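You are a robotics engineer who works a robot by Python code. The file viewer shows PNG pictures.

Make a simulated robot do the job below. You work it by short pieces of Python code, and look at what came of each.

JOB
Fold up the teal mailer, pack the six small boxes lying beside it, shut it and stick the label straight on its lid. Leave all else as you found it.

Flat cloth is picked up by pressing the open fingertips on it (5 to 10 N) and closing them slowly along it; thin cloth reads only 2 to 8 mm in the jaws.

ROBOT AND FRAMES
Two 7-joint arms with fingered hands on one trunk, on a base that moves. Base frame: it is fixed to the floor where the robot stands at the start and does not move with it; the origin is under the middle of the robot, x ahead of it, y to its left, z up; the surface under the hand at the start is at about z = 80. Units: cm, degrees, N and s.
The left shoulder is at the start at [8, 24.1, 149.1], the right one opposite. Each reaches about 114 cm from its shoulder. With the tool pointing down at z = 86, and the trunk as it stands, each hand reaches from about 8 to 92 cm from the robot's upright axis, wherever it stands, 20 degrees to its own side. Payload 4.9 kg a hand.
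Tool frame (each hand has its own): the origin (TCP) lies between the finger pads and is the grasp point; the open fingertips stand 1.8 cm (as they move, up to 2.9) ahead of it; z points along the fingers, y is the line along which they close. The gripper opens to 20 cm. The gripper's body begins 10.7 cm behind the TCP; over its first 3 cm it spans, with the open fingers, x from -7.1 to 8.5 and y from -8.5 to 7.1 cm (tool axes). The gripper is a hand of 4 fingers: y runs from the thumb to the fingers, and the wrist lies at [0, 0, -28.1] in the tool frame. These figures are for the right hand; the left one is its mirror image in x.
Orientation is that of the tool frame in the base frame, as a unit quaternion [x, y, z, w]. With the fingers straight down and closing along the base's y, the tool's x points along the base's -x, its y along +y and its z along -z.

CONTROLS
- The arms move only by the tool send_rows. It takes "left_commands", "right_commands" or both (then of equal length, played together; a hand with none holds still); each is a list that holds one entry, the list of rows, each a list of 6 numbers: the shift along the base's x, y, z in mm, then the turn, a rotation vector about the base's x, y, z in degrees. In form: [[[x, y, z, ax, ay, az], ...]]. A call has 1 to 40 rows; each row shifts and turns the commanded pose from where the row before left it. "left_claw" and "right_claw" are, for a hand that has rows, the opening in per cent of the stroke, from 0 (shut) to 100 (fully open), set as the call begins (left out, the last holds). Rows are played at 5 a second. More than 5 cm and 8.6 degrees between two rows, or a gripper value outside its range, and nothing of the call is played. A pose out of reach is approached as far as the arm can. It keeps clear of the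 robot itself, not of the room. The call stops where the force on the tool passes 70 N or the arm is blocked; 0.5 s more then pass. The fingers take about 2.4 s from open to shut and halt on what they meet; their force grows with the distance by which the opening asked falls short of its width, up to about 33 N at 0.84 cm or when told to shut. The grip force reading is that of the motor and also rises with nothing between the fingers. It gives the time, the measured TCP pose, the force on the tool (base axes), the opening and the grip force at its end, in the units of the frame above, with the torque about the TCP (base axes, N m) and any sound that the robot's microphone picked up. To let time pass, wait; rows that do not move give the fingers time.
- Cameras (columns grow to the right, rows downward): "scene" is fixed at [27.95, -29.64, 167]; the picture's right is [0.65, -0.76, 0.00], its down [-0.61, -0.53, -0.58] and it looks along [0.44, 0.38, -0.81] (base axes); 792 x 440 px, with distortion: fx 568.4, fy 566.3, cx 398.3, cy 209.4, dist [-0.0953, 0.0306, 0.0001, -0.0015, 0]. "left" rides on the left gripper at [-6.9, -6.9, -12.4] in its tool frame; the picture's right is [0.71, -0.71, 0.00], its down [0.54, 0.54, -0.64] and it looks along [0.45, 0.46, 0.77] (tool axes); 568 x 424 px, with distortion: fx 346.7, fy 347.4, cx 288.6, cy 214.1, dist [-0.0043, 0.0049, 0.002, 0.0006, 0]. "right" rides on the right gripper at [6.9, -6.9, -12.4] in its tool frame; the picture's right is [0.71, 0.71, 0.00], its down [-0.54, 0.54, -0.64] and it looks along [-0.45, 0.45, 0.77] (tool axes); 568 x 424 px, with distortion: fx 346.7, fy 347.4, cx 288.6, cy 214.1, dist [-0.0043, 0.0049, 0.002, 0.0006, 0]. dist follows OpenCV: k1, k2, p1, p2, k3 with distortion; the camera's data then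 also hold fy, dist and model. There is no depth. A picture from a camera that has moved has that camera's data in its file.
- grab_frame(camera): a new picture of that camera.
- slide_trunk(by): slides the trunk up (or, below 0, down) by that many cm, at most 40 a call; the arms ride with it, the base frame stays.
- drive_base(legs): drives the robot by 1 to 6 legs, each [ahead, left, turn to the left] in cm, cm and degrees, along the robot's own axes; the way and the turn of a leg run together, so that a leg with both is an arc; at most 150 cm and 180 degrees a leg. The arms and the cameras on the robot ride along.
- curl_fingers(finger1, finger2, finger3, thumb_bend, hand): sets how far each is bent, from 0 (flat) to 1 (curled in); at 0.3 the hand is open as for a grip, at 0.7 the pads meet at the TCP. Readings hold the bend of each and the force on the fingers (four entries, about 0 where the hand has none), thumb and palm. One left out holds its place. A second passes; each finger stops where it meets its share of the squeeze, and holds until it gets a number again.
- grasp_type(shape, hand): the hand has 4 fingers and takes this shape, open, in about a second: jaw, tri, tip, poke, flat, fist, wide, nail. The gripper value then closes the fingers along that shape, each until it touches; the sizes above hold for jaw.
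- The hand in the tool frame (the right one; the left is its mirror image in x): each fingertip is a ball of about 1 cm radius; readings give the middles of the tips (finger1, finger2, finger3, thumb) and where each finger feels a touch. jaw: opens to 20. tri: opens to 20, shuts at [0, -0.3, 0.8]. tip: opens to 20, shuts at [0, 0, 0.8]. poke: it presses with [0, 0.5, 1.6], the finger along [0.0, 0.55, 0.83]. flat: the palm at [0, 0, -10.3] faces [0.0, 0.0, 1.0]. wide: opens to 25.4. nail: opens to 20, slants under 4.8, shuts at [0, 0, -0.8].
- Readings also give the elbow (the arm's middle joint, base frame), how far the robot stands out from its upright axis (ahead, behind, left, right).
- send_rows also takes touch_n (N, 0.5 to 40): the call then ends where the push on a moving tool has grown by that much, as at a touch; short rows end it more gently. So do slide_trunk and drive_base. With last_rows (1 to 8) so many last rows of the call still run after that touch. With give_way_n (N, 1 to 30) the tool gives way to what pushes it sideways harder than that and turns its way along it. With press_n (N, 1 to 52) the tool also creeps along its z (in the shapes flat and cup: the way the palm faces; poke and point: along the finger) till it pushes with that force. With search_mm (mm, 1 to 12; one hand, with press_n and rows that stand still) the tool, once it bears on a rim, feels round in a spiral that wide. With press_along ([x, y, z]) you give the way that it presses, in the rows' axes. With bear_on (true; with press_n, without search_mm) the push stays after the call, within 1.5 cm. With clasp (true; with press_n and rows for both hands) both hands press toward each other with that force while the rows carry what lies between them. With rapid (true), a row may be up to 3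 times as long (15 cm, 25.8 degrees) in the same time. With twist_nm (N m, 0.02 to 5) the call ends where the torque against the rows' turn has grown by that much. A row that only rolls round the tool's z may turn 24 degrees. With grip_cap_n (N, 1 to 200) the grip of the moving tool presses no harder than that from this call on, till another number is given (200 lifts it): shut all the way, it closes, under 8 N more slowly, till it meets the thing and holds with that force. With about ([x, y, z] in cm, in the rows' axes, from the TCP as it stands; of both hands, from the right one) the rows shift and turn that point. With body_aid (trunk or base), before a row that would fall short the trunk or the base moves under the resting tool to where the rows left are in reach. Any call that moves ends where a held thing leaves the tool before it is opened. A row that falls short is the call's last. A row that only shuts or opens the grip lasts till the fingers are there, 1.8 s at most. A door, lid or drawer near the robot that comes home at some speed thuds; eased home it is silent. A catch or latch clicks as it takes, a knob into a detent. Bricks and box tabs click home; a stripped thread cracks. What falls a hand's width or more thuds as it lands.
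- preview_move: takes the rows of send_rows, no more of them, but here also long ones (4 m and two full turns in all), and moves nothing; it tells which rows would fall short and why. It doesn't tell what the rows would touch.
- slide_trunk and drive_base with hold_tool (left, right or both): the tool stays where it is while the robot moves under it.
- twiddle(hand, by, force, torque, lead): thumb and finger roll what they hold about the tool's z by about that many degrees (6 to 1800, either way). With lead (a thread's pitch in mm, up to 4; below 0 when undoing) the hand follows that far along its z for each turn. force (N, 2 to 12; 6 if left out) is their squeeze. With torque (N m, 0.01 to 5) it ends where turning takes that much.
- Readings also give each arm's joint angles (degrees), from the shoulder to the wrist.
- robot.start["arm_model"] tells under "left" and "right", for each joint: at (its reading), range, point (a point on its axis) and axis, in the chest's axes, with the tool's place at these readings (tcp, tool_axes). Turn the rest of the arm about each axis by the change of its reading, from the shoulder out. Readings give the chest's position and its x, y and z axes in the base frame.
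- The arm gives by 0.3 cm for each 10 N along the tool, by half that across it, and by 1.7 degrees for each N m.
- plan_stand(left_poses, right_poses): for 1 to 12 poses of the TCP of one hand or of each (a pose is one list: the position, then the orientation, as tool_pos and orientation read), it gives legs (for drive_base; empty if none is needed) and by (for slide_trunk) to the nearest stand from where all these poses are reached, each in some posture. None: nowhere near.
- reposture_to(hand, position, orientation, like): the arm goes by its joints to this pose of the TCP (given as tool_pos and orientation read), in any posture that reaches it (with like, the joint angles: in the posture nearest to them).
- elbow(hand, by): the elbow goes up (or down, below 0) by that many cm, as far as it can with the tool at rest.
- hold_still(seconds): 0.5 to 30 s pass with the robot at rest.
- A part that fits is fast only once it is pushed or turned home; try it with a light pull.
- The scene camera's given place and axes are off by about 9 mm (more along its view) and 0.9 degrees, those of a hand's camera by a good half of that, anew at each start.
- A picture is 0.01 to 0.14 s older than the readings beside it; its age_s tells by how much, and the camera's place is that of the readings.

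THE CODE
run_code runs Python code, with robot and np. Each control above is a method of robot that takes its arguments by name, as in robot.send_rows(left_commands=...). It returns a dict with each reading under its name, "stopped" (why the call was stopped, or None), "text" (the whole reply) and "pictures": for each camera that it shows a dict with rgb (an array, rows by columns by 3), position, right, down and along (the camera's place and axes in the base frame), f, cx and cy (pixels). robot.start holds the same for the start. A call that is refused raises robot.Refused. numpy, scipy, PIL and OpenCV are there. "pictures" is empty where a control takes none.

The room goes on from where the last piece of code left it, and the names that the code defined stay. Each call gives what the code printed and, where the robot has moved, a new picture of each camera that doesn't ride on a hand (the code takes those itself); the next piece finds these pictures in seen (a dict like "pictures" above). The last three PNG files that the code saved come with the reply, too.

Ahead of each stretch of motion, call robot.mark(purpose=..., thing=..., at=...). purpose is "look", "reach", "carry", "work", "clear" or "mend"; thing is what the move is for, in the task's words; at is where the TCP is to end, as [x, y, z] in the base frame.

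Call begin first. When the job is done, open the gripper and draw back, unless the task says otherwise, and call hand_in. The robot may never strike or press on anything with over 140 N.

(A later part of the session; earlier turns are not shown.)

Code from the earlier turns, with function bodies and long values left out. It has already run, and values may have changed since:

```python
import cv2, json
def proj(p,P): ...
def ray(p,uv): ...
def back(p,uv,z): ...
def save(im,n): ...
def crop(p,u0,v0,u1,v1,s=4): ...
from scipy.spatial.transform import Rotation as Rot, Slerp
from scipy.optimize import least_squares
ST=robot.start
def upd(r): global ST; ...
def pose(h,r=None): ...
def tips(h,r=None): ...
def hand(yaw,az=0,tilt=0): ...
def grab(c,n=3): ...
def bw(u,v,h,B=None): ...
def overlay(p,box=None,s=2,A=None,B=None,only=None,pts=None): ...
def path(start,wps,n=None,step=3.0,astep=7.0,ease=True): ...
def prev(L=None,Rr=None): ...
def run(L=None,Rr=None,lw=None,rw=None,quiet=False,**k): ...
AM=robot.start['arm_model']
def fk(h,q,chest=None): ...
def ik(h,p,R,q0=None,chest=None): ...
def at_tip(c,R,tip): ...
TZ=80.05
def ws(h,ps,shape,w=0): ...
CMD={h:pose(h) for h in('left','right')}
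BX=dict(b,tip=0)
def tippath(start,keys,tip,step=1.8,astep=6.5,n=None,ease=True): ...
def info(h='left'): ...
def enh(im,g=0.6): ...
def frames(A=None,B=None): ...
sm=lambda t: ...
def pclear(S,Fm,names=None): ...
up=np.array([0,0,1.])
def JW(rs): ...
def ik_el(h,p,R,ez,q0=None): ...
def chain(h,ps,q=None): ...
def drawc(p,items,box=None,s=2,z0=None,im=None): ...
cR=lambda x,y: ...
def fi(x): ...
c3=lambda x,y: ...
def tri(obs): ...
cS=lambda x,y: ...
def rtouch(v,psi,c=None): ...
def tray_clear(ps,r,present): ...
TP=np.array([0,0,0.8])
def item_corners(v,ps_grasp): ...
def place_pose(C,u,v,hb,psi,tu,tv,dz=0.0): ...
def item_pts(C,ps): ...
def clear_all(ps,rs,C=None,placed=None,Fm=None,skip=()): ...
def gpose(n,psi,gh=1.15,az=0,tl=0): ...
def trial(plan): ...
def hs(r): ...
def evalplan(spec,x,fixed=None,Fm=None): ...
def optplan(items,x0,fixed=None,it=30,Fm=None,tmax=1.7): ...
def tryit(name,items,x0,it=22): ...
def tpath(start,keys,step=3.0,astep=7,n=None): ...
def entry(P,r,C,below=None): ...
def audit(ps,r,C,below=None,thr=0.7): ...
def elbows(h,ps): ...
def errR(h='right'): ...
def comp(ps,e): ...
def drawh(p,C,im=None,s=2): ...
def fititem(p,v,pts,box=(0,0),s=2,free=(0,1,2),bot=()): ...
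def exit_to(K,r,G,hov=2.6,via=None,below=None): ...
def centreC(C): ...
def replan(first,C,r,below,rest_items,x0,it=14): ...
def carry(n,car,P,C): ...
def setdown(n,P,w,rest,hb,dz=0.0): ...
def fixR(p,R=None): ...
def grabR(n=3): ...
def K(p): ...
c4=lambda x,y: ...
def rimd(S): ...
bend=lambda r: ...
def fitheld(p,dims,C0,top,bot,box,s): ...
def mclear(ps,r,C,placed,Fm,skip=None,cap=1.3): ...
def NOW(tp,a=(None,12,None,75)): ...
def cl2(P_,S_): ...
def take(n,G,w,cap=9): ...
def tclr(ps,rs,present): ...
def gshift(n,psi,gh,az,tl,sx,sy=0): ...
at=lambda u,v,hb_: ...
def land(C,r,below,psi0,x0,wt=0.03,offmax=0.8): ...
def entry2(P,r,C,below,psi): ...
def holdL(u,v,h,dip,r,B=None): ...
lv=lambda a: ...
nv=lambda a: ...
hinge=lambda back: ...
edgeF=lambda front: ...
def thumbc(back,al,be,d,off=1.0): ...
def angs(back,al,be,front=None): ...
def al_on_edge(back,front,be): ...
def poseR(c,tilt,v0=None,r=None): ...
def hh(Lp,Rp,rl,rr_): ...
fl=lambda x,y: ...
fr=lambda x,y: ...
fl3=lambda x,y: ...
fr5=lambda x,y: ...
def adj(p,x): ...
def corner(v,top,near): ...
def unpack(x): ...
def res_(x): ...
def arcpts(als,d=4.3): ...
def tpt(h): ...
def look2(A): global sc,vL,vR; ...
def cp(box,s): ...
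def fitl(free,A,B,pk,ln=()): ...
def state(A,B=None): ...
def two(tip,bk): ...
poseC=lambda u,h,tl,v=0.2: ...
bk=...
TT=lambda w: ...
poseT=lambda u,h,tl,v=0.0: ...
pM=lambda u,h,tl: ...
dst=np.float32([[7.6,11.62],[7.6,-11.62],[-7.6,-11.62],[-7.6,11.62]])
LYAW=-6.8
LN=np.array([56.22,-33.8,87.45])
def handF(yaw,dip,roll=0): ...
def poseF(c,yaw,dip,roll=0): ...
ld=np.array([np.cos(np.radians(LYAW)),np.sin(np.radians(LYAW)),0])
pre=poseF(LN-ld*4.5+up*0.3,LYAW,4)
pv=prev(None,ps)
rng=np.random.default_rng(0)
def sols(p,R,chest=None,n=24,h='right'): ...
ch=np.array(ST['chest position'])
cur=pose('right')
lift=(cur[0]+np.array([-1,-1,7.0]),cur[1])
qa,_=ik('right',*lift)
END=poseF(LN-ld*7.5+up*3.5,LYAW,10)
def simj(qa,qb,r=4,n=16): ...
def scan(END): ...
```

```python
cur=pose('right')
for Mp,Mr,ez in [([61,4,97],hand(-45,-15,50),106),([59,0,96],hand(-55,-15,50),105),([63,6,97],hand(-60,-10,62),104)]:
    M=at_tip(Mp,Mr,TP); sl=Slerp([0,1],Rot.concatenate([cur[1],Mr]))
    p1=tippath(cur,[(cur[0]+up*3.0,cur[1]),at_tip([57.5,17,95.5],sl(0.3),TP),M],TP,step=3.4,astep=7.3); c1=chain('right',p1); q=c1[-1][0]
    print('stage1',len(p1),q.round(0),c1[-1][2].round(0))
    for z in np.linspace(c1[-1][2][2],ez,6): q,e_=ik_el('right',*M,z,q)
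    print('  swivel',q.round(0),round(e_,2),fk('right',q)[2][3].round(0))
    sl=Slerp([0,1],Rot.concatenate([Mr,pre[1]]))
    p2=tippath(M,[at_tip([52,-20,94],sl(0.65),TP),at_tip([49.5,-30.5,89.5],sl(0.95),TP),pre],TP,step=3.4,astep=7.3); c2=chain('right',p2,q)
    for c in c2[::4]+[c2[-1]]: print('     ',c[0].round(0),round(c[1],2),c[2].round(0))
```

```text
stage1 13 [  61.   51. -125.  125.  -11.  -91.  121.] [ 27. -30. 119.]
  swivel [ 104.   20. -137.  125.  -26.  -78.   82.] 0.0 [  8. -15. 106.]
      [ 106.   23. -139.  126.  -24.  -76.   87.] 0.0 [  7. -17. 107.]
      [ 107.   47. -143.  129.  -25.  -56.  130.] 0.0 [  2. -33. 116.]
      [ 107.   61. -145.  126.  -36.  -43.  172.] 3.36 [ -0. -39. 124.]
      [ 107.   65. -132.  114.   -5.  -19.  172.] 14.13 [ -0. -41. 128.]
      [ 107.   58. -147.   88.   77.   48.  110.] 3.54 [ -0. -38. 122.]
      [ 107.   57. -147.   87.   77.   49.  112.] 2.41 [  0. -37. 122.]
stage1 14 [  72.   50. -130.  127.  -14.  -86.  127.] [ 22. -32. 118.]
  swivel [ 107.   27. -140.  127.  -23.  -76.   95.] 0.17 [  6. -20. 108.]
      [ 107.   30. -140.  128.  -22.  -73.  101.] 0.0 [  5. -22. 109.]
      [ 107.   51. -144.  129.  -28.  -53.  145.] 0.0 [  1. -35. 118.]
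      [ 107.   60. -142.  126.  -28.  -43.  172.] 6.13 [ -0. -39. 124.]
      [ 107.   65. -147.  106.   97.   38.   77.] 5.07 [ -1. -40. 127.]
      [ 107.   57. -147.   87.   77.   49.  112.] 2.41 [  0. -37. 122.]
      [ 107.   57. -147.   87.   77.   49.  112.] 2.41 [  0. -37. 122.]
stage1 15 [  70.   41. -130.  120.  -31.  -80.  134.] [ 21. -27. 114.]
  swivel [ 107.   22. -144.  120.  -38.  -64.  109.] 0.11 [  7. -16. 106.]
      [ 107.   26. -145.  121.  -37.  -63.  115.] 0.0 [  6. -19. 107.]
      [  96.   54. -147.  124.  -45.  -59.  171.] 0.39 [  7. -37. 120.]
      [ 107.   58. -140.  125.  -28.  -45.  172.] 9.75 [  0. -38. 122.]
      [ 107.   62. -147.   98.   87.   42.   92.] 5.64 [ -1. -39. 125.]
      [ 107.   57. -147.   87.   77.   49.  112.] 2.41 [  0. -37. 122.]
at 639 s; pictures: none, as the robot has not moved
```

```python
def variant(psi,sw=None,mid=([60,4,97],55),show=True):
    pre_=at_tip(LN-ld*4.5+up*0.3,hand(LYAW+psi,LYAW,86),TP); f=lambda t,tl:hand(BX['yaw']*(1-t)+(LYAW+psi)*t,LYAW*t,tl)
    M=at_tip(mid[0],f(0.35,mid[1]),TP)
    p1=tippath(cur,[(cur[0]+up*3.0,cur[1]),at_tip([57.5,17,95.5],f(0.1,18),TP),M],TP,step=3.4,astep=7.3); c1=chain('right',p1); q=c1[-1][0]
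    if sw:
        for z in np.linspace(c1[-1][2][2],c1[-1][2][2]-sw,6): q,e_=ik_el('right',*M,z,q)
    p2=tippath(M,[at_tip([56,-8,96],f(0.55,66),TP),at_tip([52,-20,94],f(0.75,76),TP),at_tip([49.5,-30.5,89.5],f(0.95,84),TP),pre_],TP,step=3.4,astep=7.3); c2=chain('right',p2,q)
    print(psi,sw,'rows',len(p1),len(p2),'mid elbow',c1[-1][2].round(0),'->',fk('right',q)[2][3].round(0),'min y',min(c[2][1] for c in c1+c2).round(0),'ik',round(max(c[1] for c in c1+c2),2),'end',c2[-1][0].round(0),c2[-1][2].round(0))
    return p1,p2,c2
for psi in (-45,45,225):
    for sw in (None,10): variant(psi,sw)
```

```text
-45 None rows 11 15 mid elbow [ 27. -34. 123.] -> [ 27. -34. 123.] min y -40.0 ik 6.74 end [ 107.   60. -147.  100.  -77.  -47.  172.] [ -0. -38. 123.]
-45 10 rows 11 15 mid elbow [ 27. -34. 123.] -> [ 13. -29. 113.] min y -40.0 ik 6.74 end [ 107.   60. -147.  100.  -77.  -47.  172.] [ -0. -38. 123.]
45 None rows 11 15 mid elbow [ 34. -33. 129.] -> [ 34. -33. 129.] min y -40.0 ik 5.61 end [ 107.   57. -147.   87. -103.  -49.  112.] [  0. -37. 122.]
45 10 rows 11 15 mid elbow [ 34. -33. 129.] -> [ 21. -33. 119.] min y -40.0 ik 5.61 end [ 107.   57. -147.   87. -103.  -49.  112.] [  0. -37. 122.]
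225 None rows 16 24 mid elbow [ 46. -26. 140.] -> [ 46. -26. 140.] min y -40.0 ik 5.71 end [ 107.   57. -147.   87. -103.  -49.  -68.] [  0. -37. 122.]
225 10 rows 16 24 mid elbow [ 46. -26. 140.] -> [ 35. -33. 130.] min y -40.0 ik 5.71 end [ 107.   57. -147.   87. -103.  -49.  -68.] [  0. -37. 122.]
at 639 s; pictures: none, as the robot has not moved
```

```python
import copy
def with_base(back_,left_,turn,fn):
    old={k:copy.deepcopy(ST[k]) for k in('chest position','chest axes')}; b=np.array([0.52,21.89,0]); Q=Rot.from_euler('z',turn,degrees=True)
    mv=lambda p:Q.apply(np.array(p)-b)+b+np.array([-back_,left_,0])
    ST['chest position']=mv(old['chest position']).tolist(); ST['chest axes']=Q.apply(np.array(old['chest axes'])).tolist()
    try: return fn(lambda ps_:(mv(ps_[0]),Q*ps_[1]))
    finally: ST.update(old)
liftR=(cur[0]+up*6.0,cur[1]); qa,_=ik('right',*liftR)
PLACE=poseF(bw(-4.3,-2.25,10.2),BX['yaw'],21)
def test(mv):
    s0=mv(liftR); f=lambda t,tl:hand((BX['yaw']+turn)*(1-t)+(LYAW-135)*t,LYAW*t,tl); a=s0[0]; b_=pre[0]
    keys=[at_tip(a*0.65+b_*0.35+[5,0,4],f(0.35,40),TP),at_tip(a*0.3+b_*0.7+[3,0,5],f(0.72,70),TP),at_tip(b_+[-1.5,2.5,1.5],f(0.95,84),TP),pre]
    p=tippath(s0,keys,TP,step=3.4,astep=7.3); c=chain('right',p,qa)
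    G=poseF(LN+ld*1.2,LYAW,4); U=poseF(LN+[-2,3,9],LYAW,10); p2=tippath(pre,[G,U,poseF([52,-5,97],0,18),PLACE],TP,step=3.4,astep=7); c2=chain('right',p2,c[-1][0])
    print((bk,lf,turn),len(p),'min y',min(x[2][1] for x in c).round(0),min(x[2][1] for x in c2).round(0),'ik',round(max(x[1] for x in c),2),round(max(x[1] for x in c2),2),'pre',c[-1][0].round(0),c[-1][2].round(0),'place',c2[-1][0].round(0),c2[-1][2].round(0))
for bk,lf,turn in [(18,0,0),(18,8,0),(25,8,0),(0,0,-30),(10,10,-20),(15,15,0),(0,15,-30)]: with_base(bk,lf,turn,test)
```

```text
(18, 0, 0) 27 min y -33.0 -38.0 ik 5.59 0.0 pre [  94.   46. -126.   76.   77.   36.  110.] [ -9. -33. 116.] place [  48.   27. -109.   93.  137.   58.   39.] [  6. -14. 109.]
(18, 8, 0) 27 min y -28.0 -32.0 ik 3.98 0.0 pre [  90.   51. -126.   67.   73.   39.  124.] [ -6. -28. 119.] place [  57.   37. -120.   98.  140.   58.   45.] [  7. -14. 112.]
(25, 8, 0) 27 min y -24.0 -20.0 ik 0.0 0.0 pre [ 83.  27. -77.  57.  -7.  24. 168.] [-10. -15. 110.] place [ 101.   -4. -116.   89.  -32.  -24.  166.] [-12.   9. 104.]
(0, 0, -30) 23 min y -34.0 -24.0 ik 0.0 5.33 pre [  91.   31. -122.   81.   26.   20.  137.] [-13. -23. 110.] place [  84.    7. -147.  102.  -30.  -41.  172.] [ -3.  -6. 104.]
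(10, 10, -20) 24 min y -24.0 -22.0 ik 0.0 1.53 pre [  77.   39. -108.   65.   36.   27.  141.] [-10. -21. 113.] place [ 105.    7. -147.   98.  -30.  -31.  172.] [-10.   3. 104.]
(15, 15, 0) 28 min y -24.0 -27.0 ik 4.44 0.0 pre [  88.   56. -131.   60.   71.   45.  135.] [ -3. -23. 122.] place [  67.   44. -130.  103.  139.   56.   50.] [  7. -13. 115.]
(0, 15, -30) 23 min y -21.0 -22.0 ik 0.0 2.46 pre [  68.   49. -121.   63.   50.   36.  140.] [ -6. -21. 118.] place [  94.   17. -147.  106.  -24.  -31.  172.] [ -9.   2. 105.]
at 639 s; pictures: none, as the robot has not moved
```

```python
END=poseF(LN-ld*7.0+up*2.0,LYAW,8)
def test2(mv):
    s0=mv(liftR); qb,e_=ik('right',*END,[88,48,-122,67,73,39,124]); o=[]
    for t in np.linspace(0,1,12):
        p,B,P=fk('right',qa+(qb-qa)*t); S,lab=ws('right',(p,Rot.from_matrix(B)),JW([4]*4)); over=S[:,0]+S[:,3]>46.6
        o.append(np.r_[p,P[3][1],(S[over,2]-S[over,3]).min() if over.any() else 99,(S[:,1]-S[:,3]).min()])
    o=np.array(o); print((bk,lf,turn),qb.round(0),round(e_,2)); print('   ',o.round(0).astype(int).tolist())
    G=poseF(LN+ld*1.2,LYAW,4); U=poseF(LN+[-2,3,9],LYAW,10); p2=tippath(END,[pre,G,U,poseF([52,-5,97],0,18),PLACE],TP,step=3.4,astep=7); c2=chain('right',p2,qb)
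    print('    carry min y',min(x[2][1] for x in c2).round(0),'ik',round(max(x[1] for x in c2),2),'place',c2[-1][0].round(0),c2[-1][2].round(0))
    for az,tl in [(-45,35),(-70,40)]:
        Lq=at_tip(bw(4,-2.25,7.8),hand(az,az,tl),TP); q,e_=ik('left',*Lq); print('    L',az,tl,q.round(0),round(e_,2))
for bk,lf,turn in [(15,12,0),(18,10,0),(12,15,0)]: with_base(bk,lf,turn,test2)
```

```text
(15, 12, 0) [  98.   57. -130.   75.   73.   34.  125.] 0.0
    [[41, 36, 95, -4, 95, 28], [43, 34, 92, -8, 90, 25], [47, 32, 90, -11, 88, 19], [50, 28, 88, -15, 85, 12], [53, 24, 87, -18, 83, 5], [56, 18, 86, -20, 82, -1], [58, 11, 86, -22, 82, -8], [59, 3, 86, -24, 81, -15], [59, -5, 86, -25, 81, -21], [58, -15, 87, -26, 82, -26], [54, -24, 88, -27, 83, -32], [48, -33, 90, -27, 84, -39]]
    carry min y -28.0 ik 0.0 place [  67.   39. -128.  102.  138.   56.   45.] [  6. -13. 112.]
    L -45 35 [  20.   60. -102.   76.   46.  -40.   28.] 0.0
    L -70 40 [  20.   63. -106.   67.   91.  -29.  -31.] 0.0
(18, 10, 0) [  96.   54. -127.   75.   74.   32.  121.] 0.0
    [[38, 34, 95, -6, 99, 26], [40, 32, 92, -10, 92, 23], [43, 30, 90, -13, 88, 17], [46, 27, 88, -16, 86, 11], [50, 23, 87, -19, 84, 4], [53, 18, 87, -21, 83, -2], [55, 11, 86, -23, 82, -9], [57, 4, 86, -25, 82, -15], [58, -5, 87, -26, 82, -21], [56, -14, 87, -27, 82, -26], [53, -24, 88, -28, 83, -32], [48, -33, 90, -28, 84, -39]]
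    carry min y -30.0 ik 0.0 place [  59.   39. -122.   98.  140.   56.   46.] [  7. -13. 113.]
    L -45 35 [  19.   62. -104.   71.   52.  -36.   24.] 0.0
    L -70 40 [  19.   62. -102.   60.   97.  -32.  -40.] 0.0
(12, 15, 0) [  99.   60. -133.   74.   70.   37.  130.] 0.0
    [[44, 39, 95, -1, 93, 31], [47, 37, 92, -5, 89, 27], [50, 34, 90, -9, 87, 21], [53, 30, 88, -12, 84, 14], [57, 25, 86, -15, 83, 7], [59, 19, 86, -18, 82, 0], [61, 12, 85, -20, 81, -7], [62, 3, 85, -22, 81, -14], [61, -6, 86, -23, 81, -20], [59, -15, 87, -24, 82, -26], [55, -24, 88, -25, 83, -32], [48, -33, 90, -25, 84, -39]]
    carry min y -26.0 ik 0.0 place [  75.   40. -134.  106.  136.   55.   46.] [  6. -13. 113.]
    L -45 35 [  19.   57. -101.   79.   40.  -44.   33.] 0.0
    L -70 40 [  19.   64. -108.   71.   82.  -27.  -19.] 0.0
at 639 s; pictures: none, as the robot has not moved
```

```python
cur=pose('right'); curL=pose('left'); CMD['left']=curL; CMD['right']=cur
psR=path(cur,[(cur[0]+up*1.5,cur[1]),(cur[0]+np.array([0,-3,8.0]),cur[1])],n=5); psL=path(curL,[(curL[0]+np.array([0,0.3,1.5]),curL[1]),(curL[0]+np.array([2,1.5,8.0]),curL[1])],n=5)
print([hh(a,b,4.1,8)[0] for a,b in zip(psL,psR)])
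robot.mark(purpose='clear',thing='teal mailer',at=[round(float(x),1) for x in psR[-1][0]])
r=run(psL,psR,quiet=True); info('right'); info('left')
look2(angs(88,0,88))
```

```text
[np.float64(2.2), np.float64(2.9), np.float64(4.1), np.float64(5.5), np.float64(6.4)]
640.8 stop None w 14.03 F [-0.6, -0.4, 0.2] ff [0.0, 0.1, 0.0, 0.1, 0.0, 0.1] tips [[-3.22, 4.86, 15.69], [4.64, -3.0, 16.24], [-3.18, -10.99, 15.74], [-11.16, -3.02, 15.28]] | other [-0.4, 0.8, -0.4] [0.1, 0.0, 0.1, 0.0, 0.0, 0.1]
640.8 stop None w 6.3 F [-0.4, 0.8, -0.4] ff [0.1, 0.0, 0.1, 0.0, 0.0, 0.1] tips [[4.8, 13.55, 14.91], [5.04, 15.86, 9.73], [-0.59, 16.09, 9.57], [-0.88, 13.64, 14.75]] | other [-0.6, -0.4, 0.2] [0.0, 0.1, 0.0, 0.1, 0.0, 0.1]
at 641 s; pictures: scene, a.png, b.png, c.png
```

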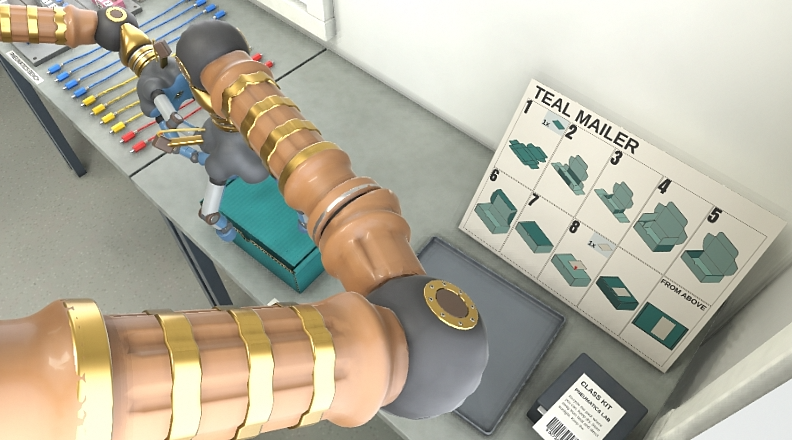

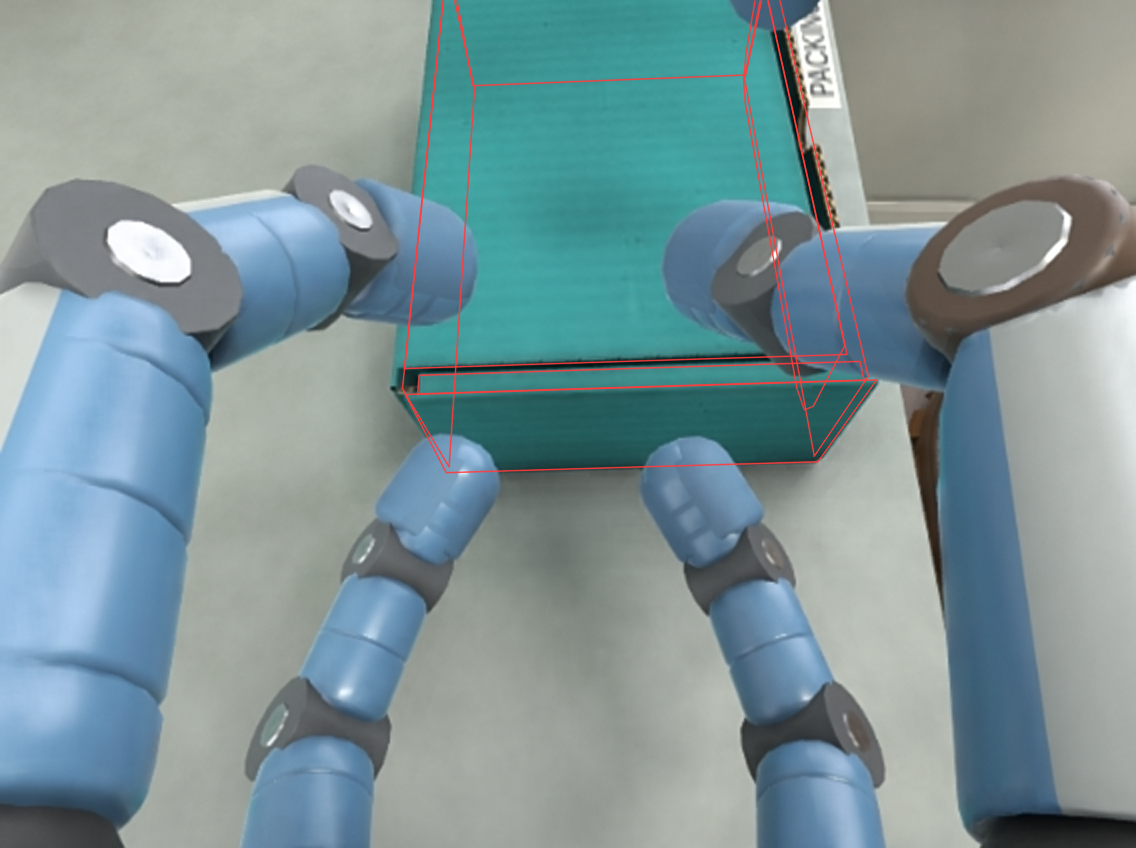

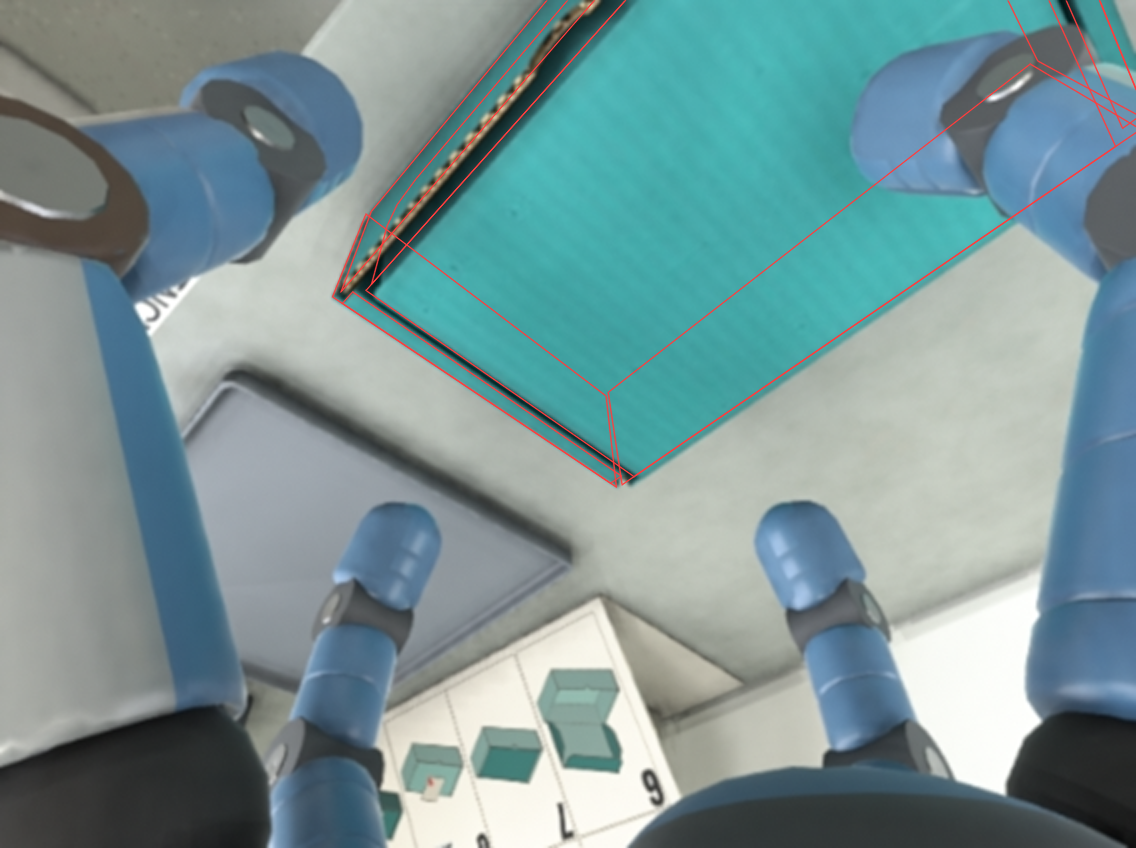

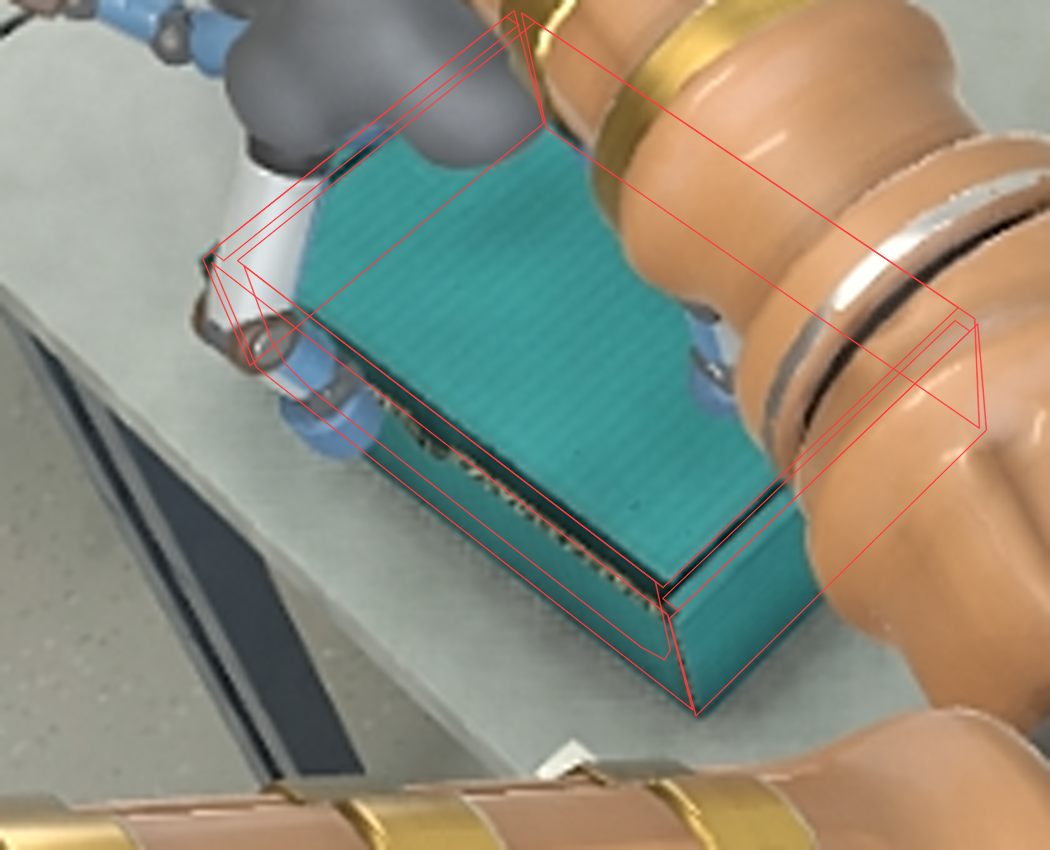

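```python
robot.mark(purpose='reach',thing='label',at=[57.0,-33.9,87.5])
r=upd(robot.drive_base(legs=[[-15,12,0]])); print(r['stopped'],ST['robot x, y, heading'],ST['chest position'],ST['right_joint angles']); CMD['left']=pose('left'); CMD['right']=pose('right'); info('right')
sc=grab('scene',5); save(overlay(sc,(170,140,380,310),5,A=angs(86.5,0,88),only=['lid','front','sR','r1R','sL','r1L']),'a.png'); save(enh(crop(sc,170,140,380,310,5),0.8),'b.png')
```

```text
None [-14.39, 33.6, 0.0] [-13.77, 33.87, 149.13] [32.7, 57.7, -99.4, 110.2, 52.8, -92.1, 75.9]
642.9 stop None w 14.03 F [0.4, 0.0, 0.5] ff [0.1, 0.1, 0.0, 0.0, 0.0, 0.0] tips [[-17.49, 17.53, 15.59], [-9.63, 9.67, 16.16], [-17.45, 1.68, 15.66], [-25.43, 9.65, 15.18]] | other [0.3, 0.3, -0.5] [0.0, 0.0, 0.0, 0.1, 0.0, 0.0]
at 643 s; pictures: scene, a.png, b.png
```

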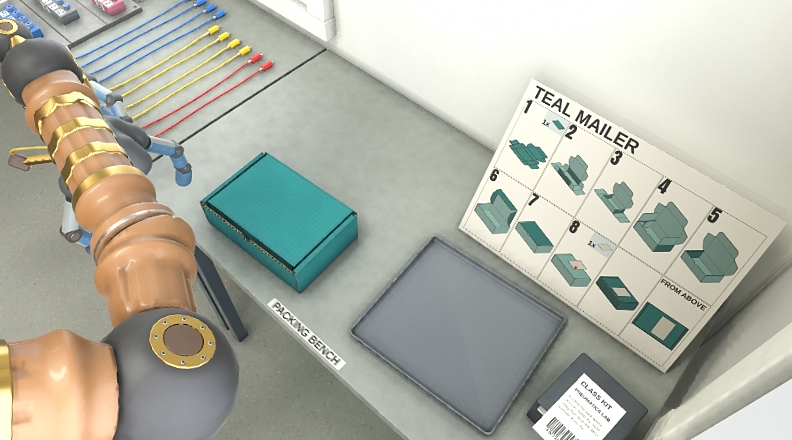

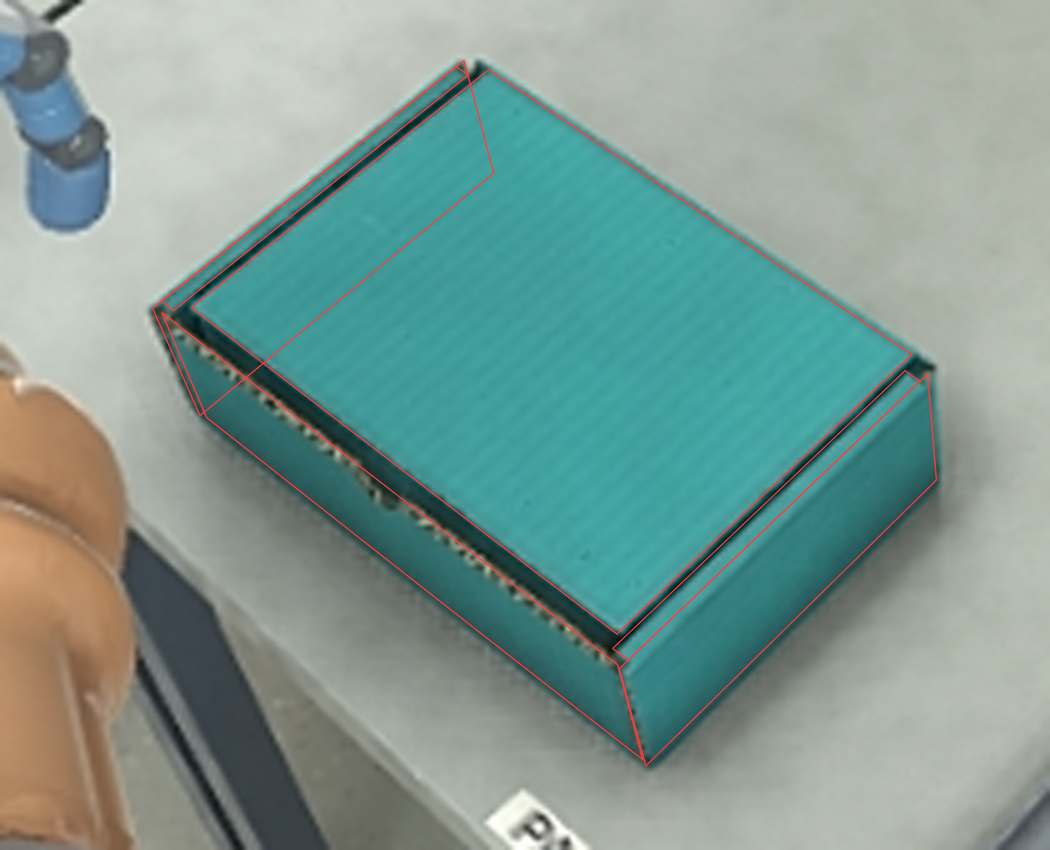

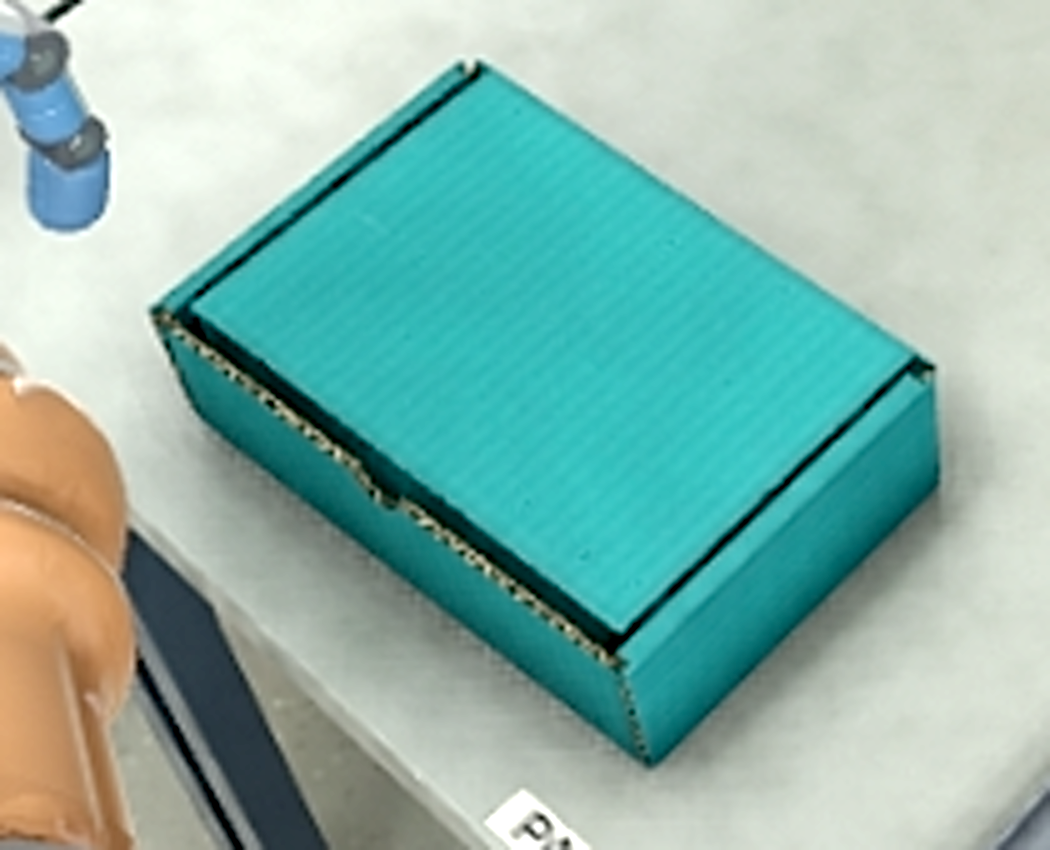

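```python
cur=pose('right'); qa=np.array(ST['right_joint angles'],float)
END=poseF(LN-ld*5.5+up*0.6,LYAW,5)
best=None
for like in ([88,48,-122,67,73,39,124],[70,35,-100,72,85,25,95]):
    qb,e_=ik('right',*END,like); keys=[]
    for t in np.linspace(0,1,11)[1:-1]:
        p,B,P=fk('right',qa+(qb-qa)*t); lin=cur[0]*(1-t)+END[0]*t
        keys.append((np.array([0.5*p[0]+0.5*lin[0]-1.5*np.sin(np.pi*t),0.7*p[1]+0.3*lin[1],lin[2]+1.5*np.sin(np.pi*t)]),Rot.from_matrix(B)))
    ps=path(cur,keys+[END],step=3.6,astep=7.2); c_=chain('right',ps); print(qb.round(0),len(ps),'ik',round(max(c[1] for c in c_),2),'max dq',np.abs(np.diff([c[0] for c in c_],axis=0)).max().round(0))
    for q,c in list(zip(ps,c_))[::3]+[(ps[-1],c_[-1])]:
        S,lab=ws('right',q,JW([4]*4)); over=S[:,0]+S[:,3]>46.6; print('  ',q[0].round(0),c[0].round(0),round(c[1],2),c[2].round(0),'ymin',(S[:,1]-S[:,3]).min().round(0),'zmin',(S[over,2]-S[over,3]).min().round(1) if over.any() else None,'box',round(min(x.min() for x in pclear(S,frames(angs(88,0,88))).values()),1))
    if best is None: best=ps
```

```text
[  94.   54. -130.   68.   70.   40.  129.] 28 ik 1.45 max dq 35.0
   [41. 32. 96.] [ 34.  57. -99. 110.  53. -91.  77.] 0.0 [ 27.  -8. 124.] ymin 24.0 zmin 95.7 box 9.9
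   [43. 29. 96.] [ 48.  52. -99. 112.  52. -84.  80.] 0.0 [ 20. -13. 121.] ymin 17.0 zmin 94.2 box 8.6
   [45. 24. 95.] [ 61.  46. -99. 113.  52. -77.  83.] 0.0 [ 13. -16. 118.] ymin 8.0 zmin 93.4 box 7.3
   [48. 18. 95.] [  76.   41. -101.  112.   52.  -68.   84.] 0.0 [  5. -17. 115.] ymin -1.0 zmin 92.5 box 5.9
   [50. 11. 94.] [  90.   36. -104.  109.   54.  -59.   84.] 0.0 [ -2. -16. 113.] ymin -9.0 zmin 89.8 box 5.3
   [52.  2. 93.] [ 103.   33. -106.  105.   59.  -49.   82.] 0.0 [ -8. -14. 111.] ymin -16.0 zmin 88.2 box 8.5
   [53. -8. 92.] [ 107.   39. -111.   98.   72.  -28.   81.] 0.0 [-11. -18. 113.] ymin -23.0 zmin 86.7 box 16.3
   [ 53. -17.  90.] [ 107.   44. -115.   89.  114.  -11.   51.] 0.0 [-11. -20. 116.] ymin -28.0 zmin 85.3 box 24.8
   [ 52. -26.  89.] [ 107.   38. -108.   76.  164.  -17.    4.] 1.27 [-10. -17. 113.] ymin -34.0 zmin 83.6 box 33.1
   [ 50. -33.  88.] [107.  29. -94.  65. 164. -28.  -2.] 1.02 [ -9. -12. 110.] ymin -39.0 zmin 82.2 box 38.9
   [ 50. -33.  88.] [107.  29. -94.  65. 164. -28.  -2.] 1.02 [ -9. -12. 110.] ymin -39.0 zmin 82.2 box 38.9
[  94.   55. -130.   68.   71.   40.  128.] 28 ik 1.46 max dq 35.0
   [41. 32. 96.] [ 34.  57. -99. 110.  53. -91.  77.] 0.0 [ 27.  -8. 124.] ymin 24.0 zmin 95.7 box 9.9
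   [43. 29. 96.] [ 48.  52. -99. 112.  52. -84.  80.] 0.0 [ 20. -13. 121.] ymin 17.0 zmin 94.2 box 8.6
   [45. 24. 95.] [ 61.  46. -99. 113.  52. -77.  83.] 0.0 [ 13. -16. 118.] ymin 8.0 zmin 93.4 box 7.3
   [48. 18. 95.] [  76.   41. -101.  112.   52.  -68.   84.] 0.0 [  5. -17. 115.] ymin -1.0 zmin 92.4 box 5.9
   [50. 11. 94.] [  90.   36. -104.  109.   54.  -59.   84.] 0.0 [ -2. -16. 112.] ymin -9.0 zmin 89.8 box 5.3
   [52.  2. 93.] [ 103.   33. -106.  105.   60.  -49.   81.] 0.0 [ -8. -14. 111.] ymin -16.0 zmin 88.2 box 8.5
   [53. -8. 92.] [ 107.   39. -111.   98.   73.  -28.   81.] 0.0 [-11. -18. 113.] ymin -23.0 zmin 86.7 box 16.2
   [ 53. -17.  90.] [ 107.   44. -115.   89.  115.  -11.   50.] 0.0 [-11. -20. 116.] ymin -28.0 zmin 85.3 box 24.8
   [ 52. -26.  89.] [ 107.   38. -108.   76.  164.  -17.    4.] 1.28 [-10. -17. 113.] ymin -34.0 zmin 83.6 box 33.1
   [ 50. -33.  88.] [107.  29. -94.  65. 164. -28.  -2.] 1.02 [ -9. -12. 110.] ymin -39.0 zmin 82.2 box 38.9
   [ 50. -33.  88.] [107.  29. -94.  65. 164. -28.  -2.] 1.02 [ -9. -12. 110.] ymin -39.0 zmin 82.2 box 38.9
at 643 s; pictures: none, as the robot has not moved
```

```python
ps=best; G=poseF(LN+ld*1.2,LYAW,4); pv=prev(None,ps+path(ps[-1],[G],n=3)); print(min(hh(pose('left'),q,4.1,6)[0] for q in ps))
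```

```text
every row is in reach
right fingertips at the last pose, as now bent (base frame): [[57.1, -39.6, 93.1], [56.4, -39.5, 81.9], [57.7, -28.3, 81.9], [58.5, -28.5, 93.1]]
8.4
at 643 s; pictures: scene
```

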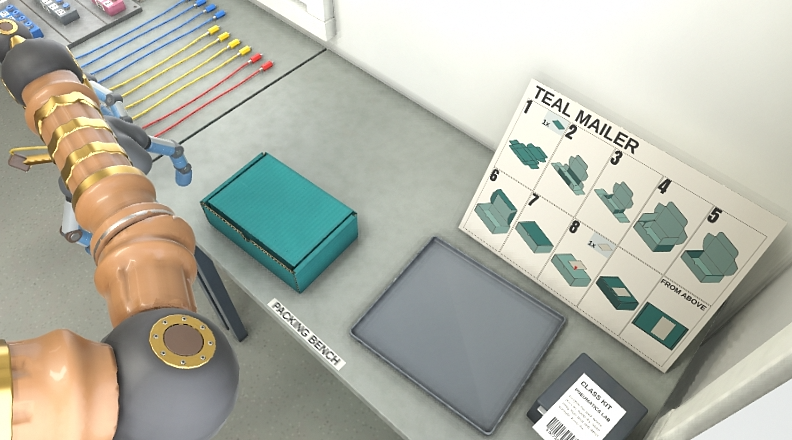

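```python
n_=len(ps); ps=[(q[0]+up*1.3*sm((i+1)/n_*1.5),q[1]) for i,q in enumerate(ps)]
robot.mark(purpose='reach',thing='label',at=[round(float(x),1) for x in G[0]])
r=run(None,ps,rw=4.2,quiet=True); info('right'); print(ST['right_joint angles'],ST['right_elbow'],pose('right')[0]-ps[-1][0],np.degrees((pose('right')[1]*ps[-1][1].inv()).as_rotvec()))
vR=grabR(); sc=grab('scene',5); save(crop(vR,0,0,568,424,2),'a.png'); save(crop(sc,470,320,680,440,5),'b.png')
```

```text
651.1 stop None w 4.31 F [-0.6, 0.2, 0.6] ff [0.1, 0.0, 0.1, 0.0, 0.0, 0.0] tips [[-11.33, -59.14, 11.35], [-11.85, -59.21, 6.99], [-11.04, -54.89, 7.01], [-10.66, -54.93, 11.37]] | other [-0.7, -0.2, 0.6] [0.1, 0.0, 0.0, 0.0, 0.0, 0.0]
[83.6, 7.4, -34.3, 70.8, 100.9, -44.0, 31.1] [-2.9, 0.79, 105.1] [-0.28 -0.15 -0.09] [-0.06  0.05 -0.07]
at 651 s; pictures: scene, a.png, b.png
```

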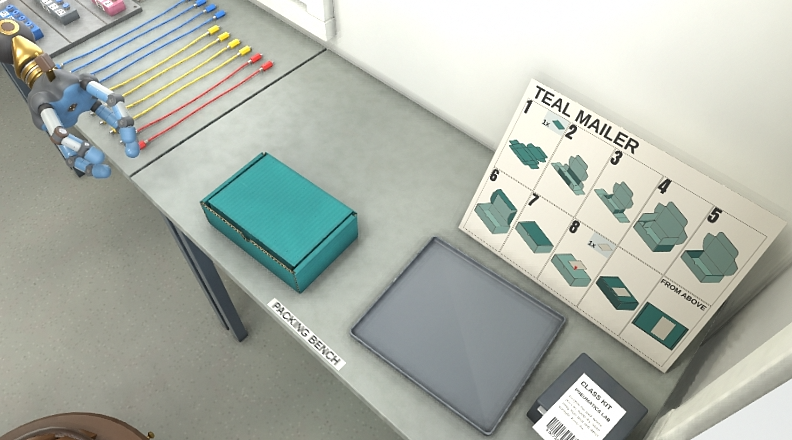

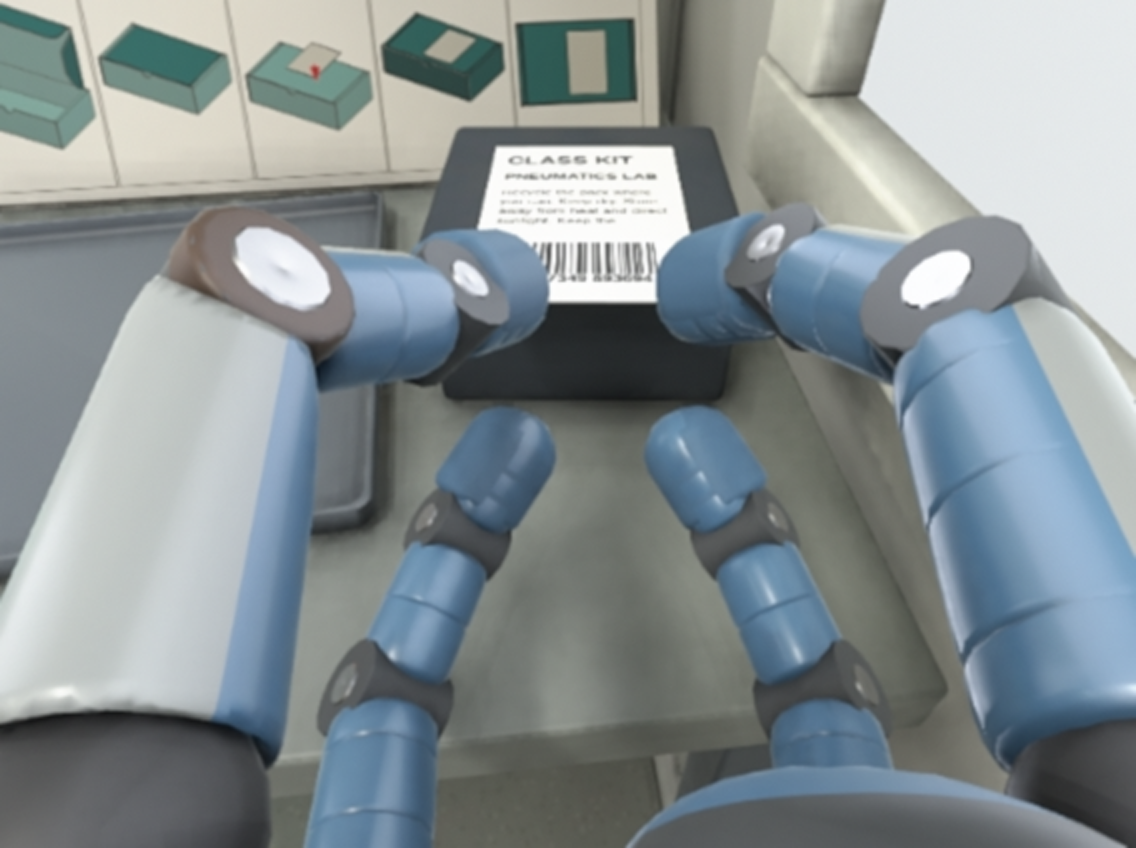

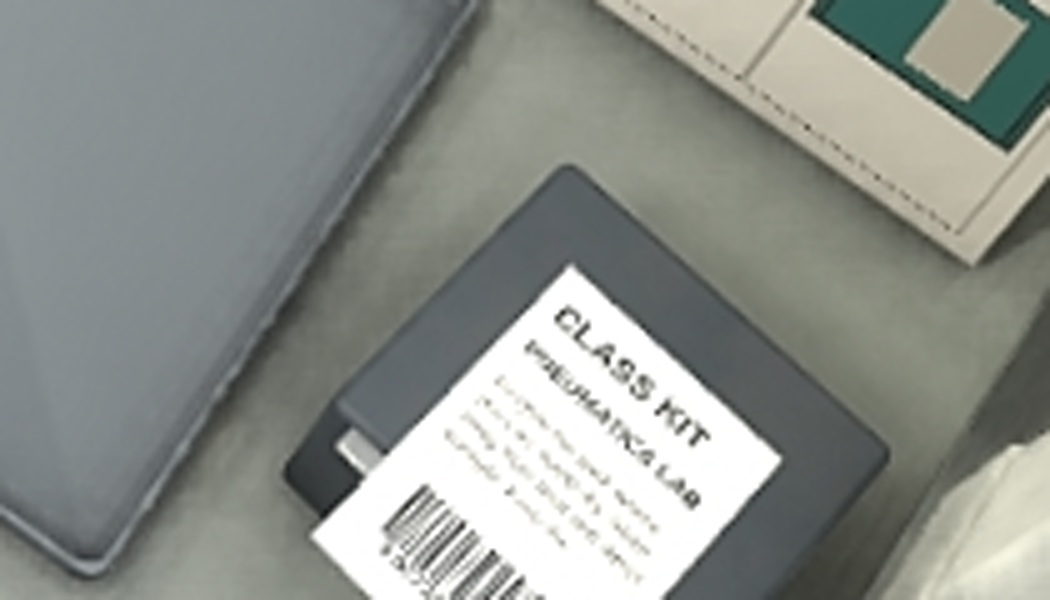

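```python
save(crop(vR,200,50,390,210,6),'a.png'); save(crop(vR,245,0,335,65,12),'b.png')
```

```text
at 651 s; pictures: a.png, b.png
```

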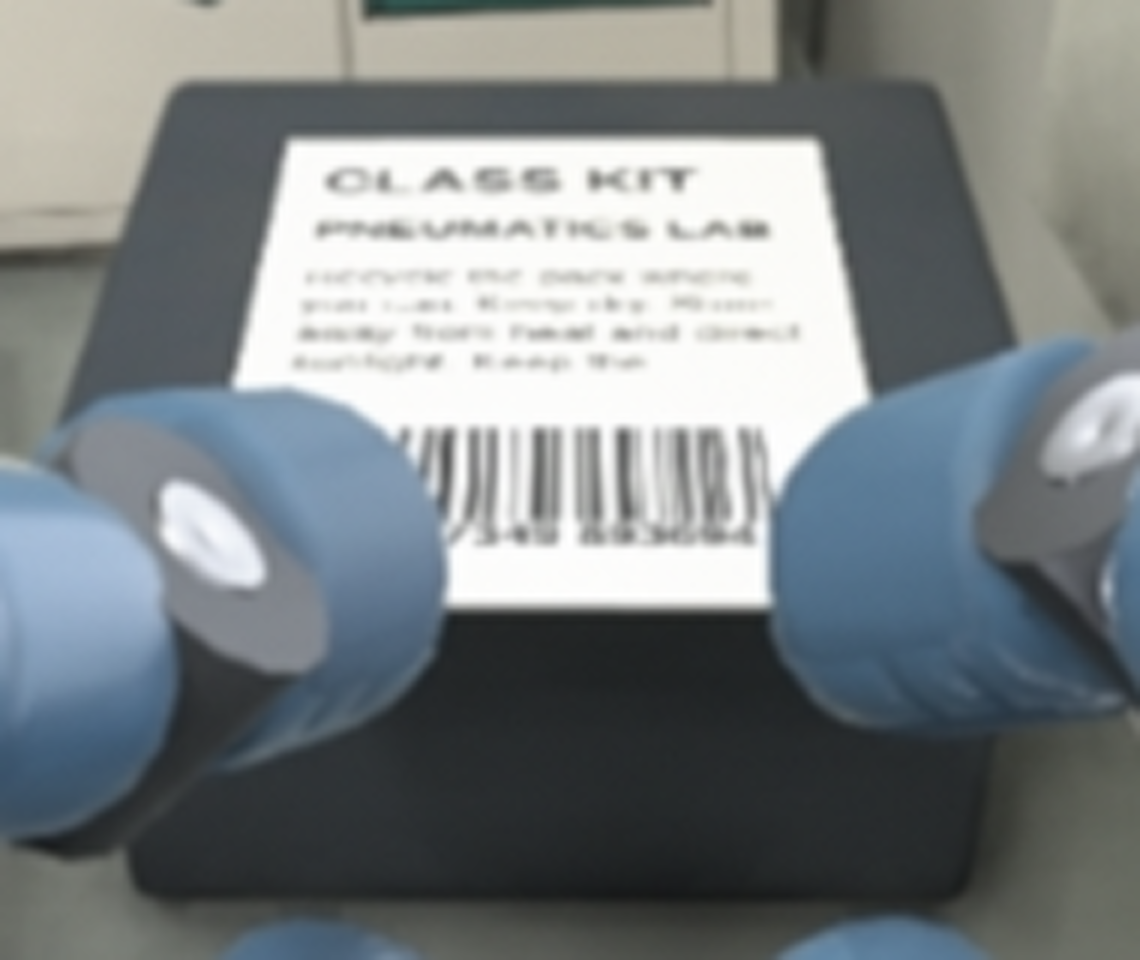

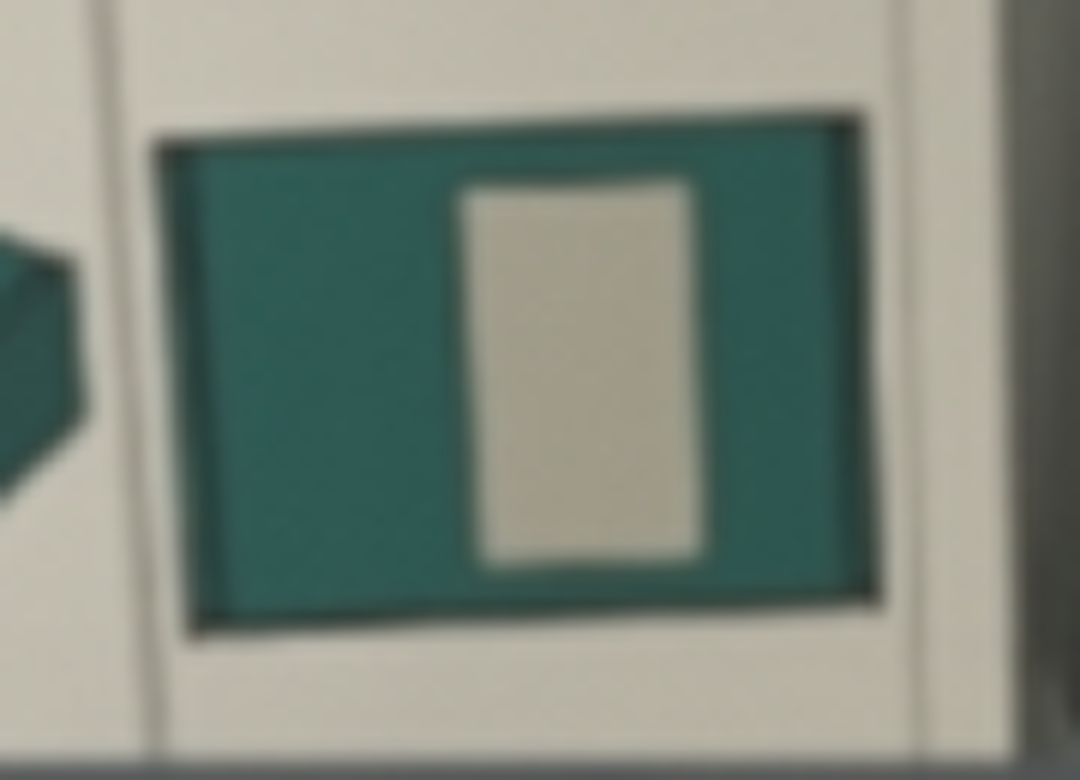

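```python
fR=cp((200,50),6); fs=cp((470,320),5)
def labc(x,dz=0):
    "x: near-edge centre (3), yaw, L, W -> far-left, far-right, near-right, near-left"
    a=np.radians(x[3]); d=np.array([np.cos(a),np.sin(a),0]); l=np.array([-np.sin(a),np.cos(a),0]); n=np.array(x[:3])
    return np.array([n+d*x[4]+l*x[5]/2,n+d*x[4]-l*x[5]/2,n-l*x[5]/2+up*dz,n+l*x[5]/2+up*dz])
def lres(p,a,b,uv):
    d=ray(p,[uv])[0]; d=d/np.linalg.norm(d); o=np.array(p['position']); nn=np.cross(a-o,b-o); return d@nn/np.linalg.norm(nn)*p['f']
def f_(x):
    Q=labc(x,x[6]); r=[proj(vR,Q[0])[0]-fR(286,139),proj(vR,Q[1])[0]-fR(819,139),proj(sc,Q[0])[0]-fs(571,263),proj(sc,Q[1])[0]-fs(783,458),proj(sc,Q[3])[0]-fs(311,540)]
    r.append([lres(vR,Q[2],Q[3],fR(460,609)),lres(vR,Q[2],Q[3],fR(760,609)),lres(vR,Q[0],Q[3],fR(233,385)),lres(vR,Q[1],Q[2],fR(870,395)),lres(sc,Q[1],Q[2],fs(663,597))]); return np.concatenate(r)
s=least_squares(f_,np.r_[LN,LYAW,11.6,7.7,0]); print(s.x.round(2),s.fun.round(1)); LX=s.x
print('foot',back(vR,np.array([fR(150,897),fR(960,895)]),TZ).round(2))
fc=cp((245,0),12); src_=np.float32([fc(152,142),fc(862,110),fc(882,603),fc(187,638)]); Hh=cv2.getPerspectiveTransform(src_,dst); print(cv2.perspectiveTransform(np.float32([[fc(458,188),fc(693,177),fc(707,557),fc(478,567)]]),Hh).round(2))
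```

```text
[ 56.07 -33.56  87.94  -6.98  11.47   7.55  -0.03] [ 0.5  0.1  0.2 -0.1 -0.6 -0.2 -0.7 -0.8 -0.8 -1.   0.1  0.   0.6  0.9 -0.9]
foot [[ 60.91 -28.29  80.05]
 [ 59.54 -39.87  80.05]]
[[[ 5.8   1.76]
  [ 5.81 -5.96]
  [-5.88 -5.82]
  [-5.84  1.82]]]
at 651 s; pictures: none, as the robot has not moved
```

```python
LYAW=-6.95; LN=np.array([56.07,-33.58,87.78]); ld=np.array([np.cos(np.radians(LYAW)),np.sin(np.radians(LYAW)),0])
G=poseF(LN+ld*1.3,LYAW,3); cur=pose('right')
ps=tippath(cur,[poseF(LN-ld*2.2+up*0.15,LYAW,3.5),G],TP,step=1.5,astep=5)
S,lab=ws('right',G,JW([3.1]*4)); print((S[:,2]-S[:,3]).min(),rimd(S).min(),len(ps))
r=run(None,comp(ps,errR()),quiet=True); info('right'); print(pose('right')[0]-G[0],tips('right').round(2))
vR=grabR(); sc=grab('scene',5); im=crop(vR,150,40,440,260,4).copy()
for a in proj(vR,labc(LX)): cv2.circle(im,(int((a[0]-150+.5)*4),int((a[1]-40+.5)*4)),5,(255,0,0),1)
save(im,'a.png'); save(crop(sc,470,320,680,440,5),'b.png')
```

```text
81.42382998358086 2.186200859383899 7
652.8 stop None w 4.31 F [0.7, -1.4, 0.3] ff [0.1, 0.0, 0.0, 0.1, 0.1, 0.0] tips [[-4.25, -59.73, 9.99], [-4.62, -59.83, 5.61], [-3.79, -55.52, 5.63], [-3.57, -55.52, 10.0]] | other [-0.6, -0.6, 0.4] [0.0, 0.1, 0.1, 0.0, 0.1, 0.0]
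[0.3  0.19 0.11] [[ 57.57 -35.65  90.04]
 [ 57.2  -35.77  85.66]
 [ 57.81 -31.42  85.68]
 [ 58.03 -31.41  90.05]]
at 653 s; pictures: scene, a.png, b.png
```

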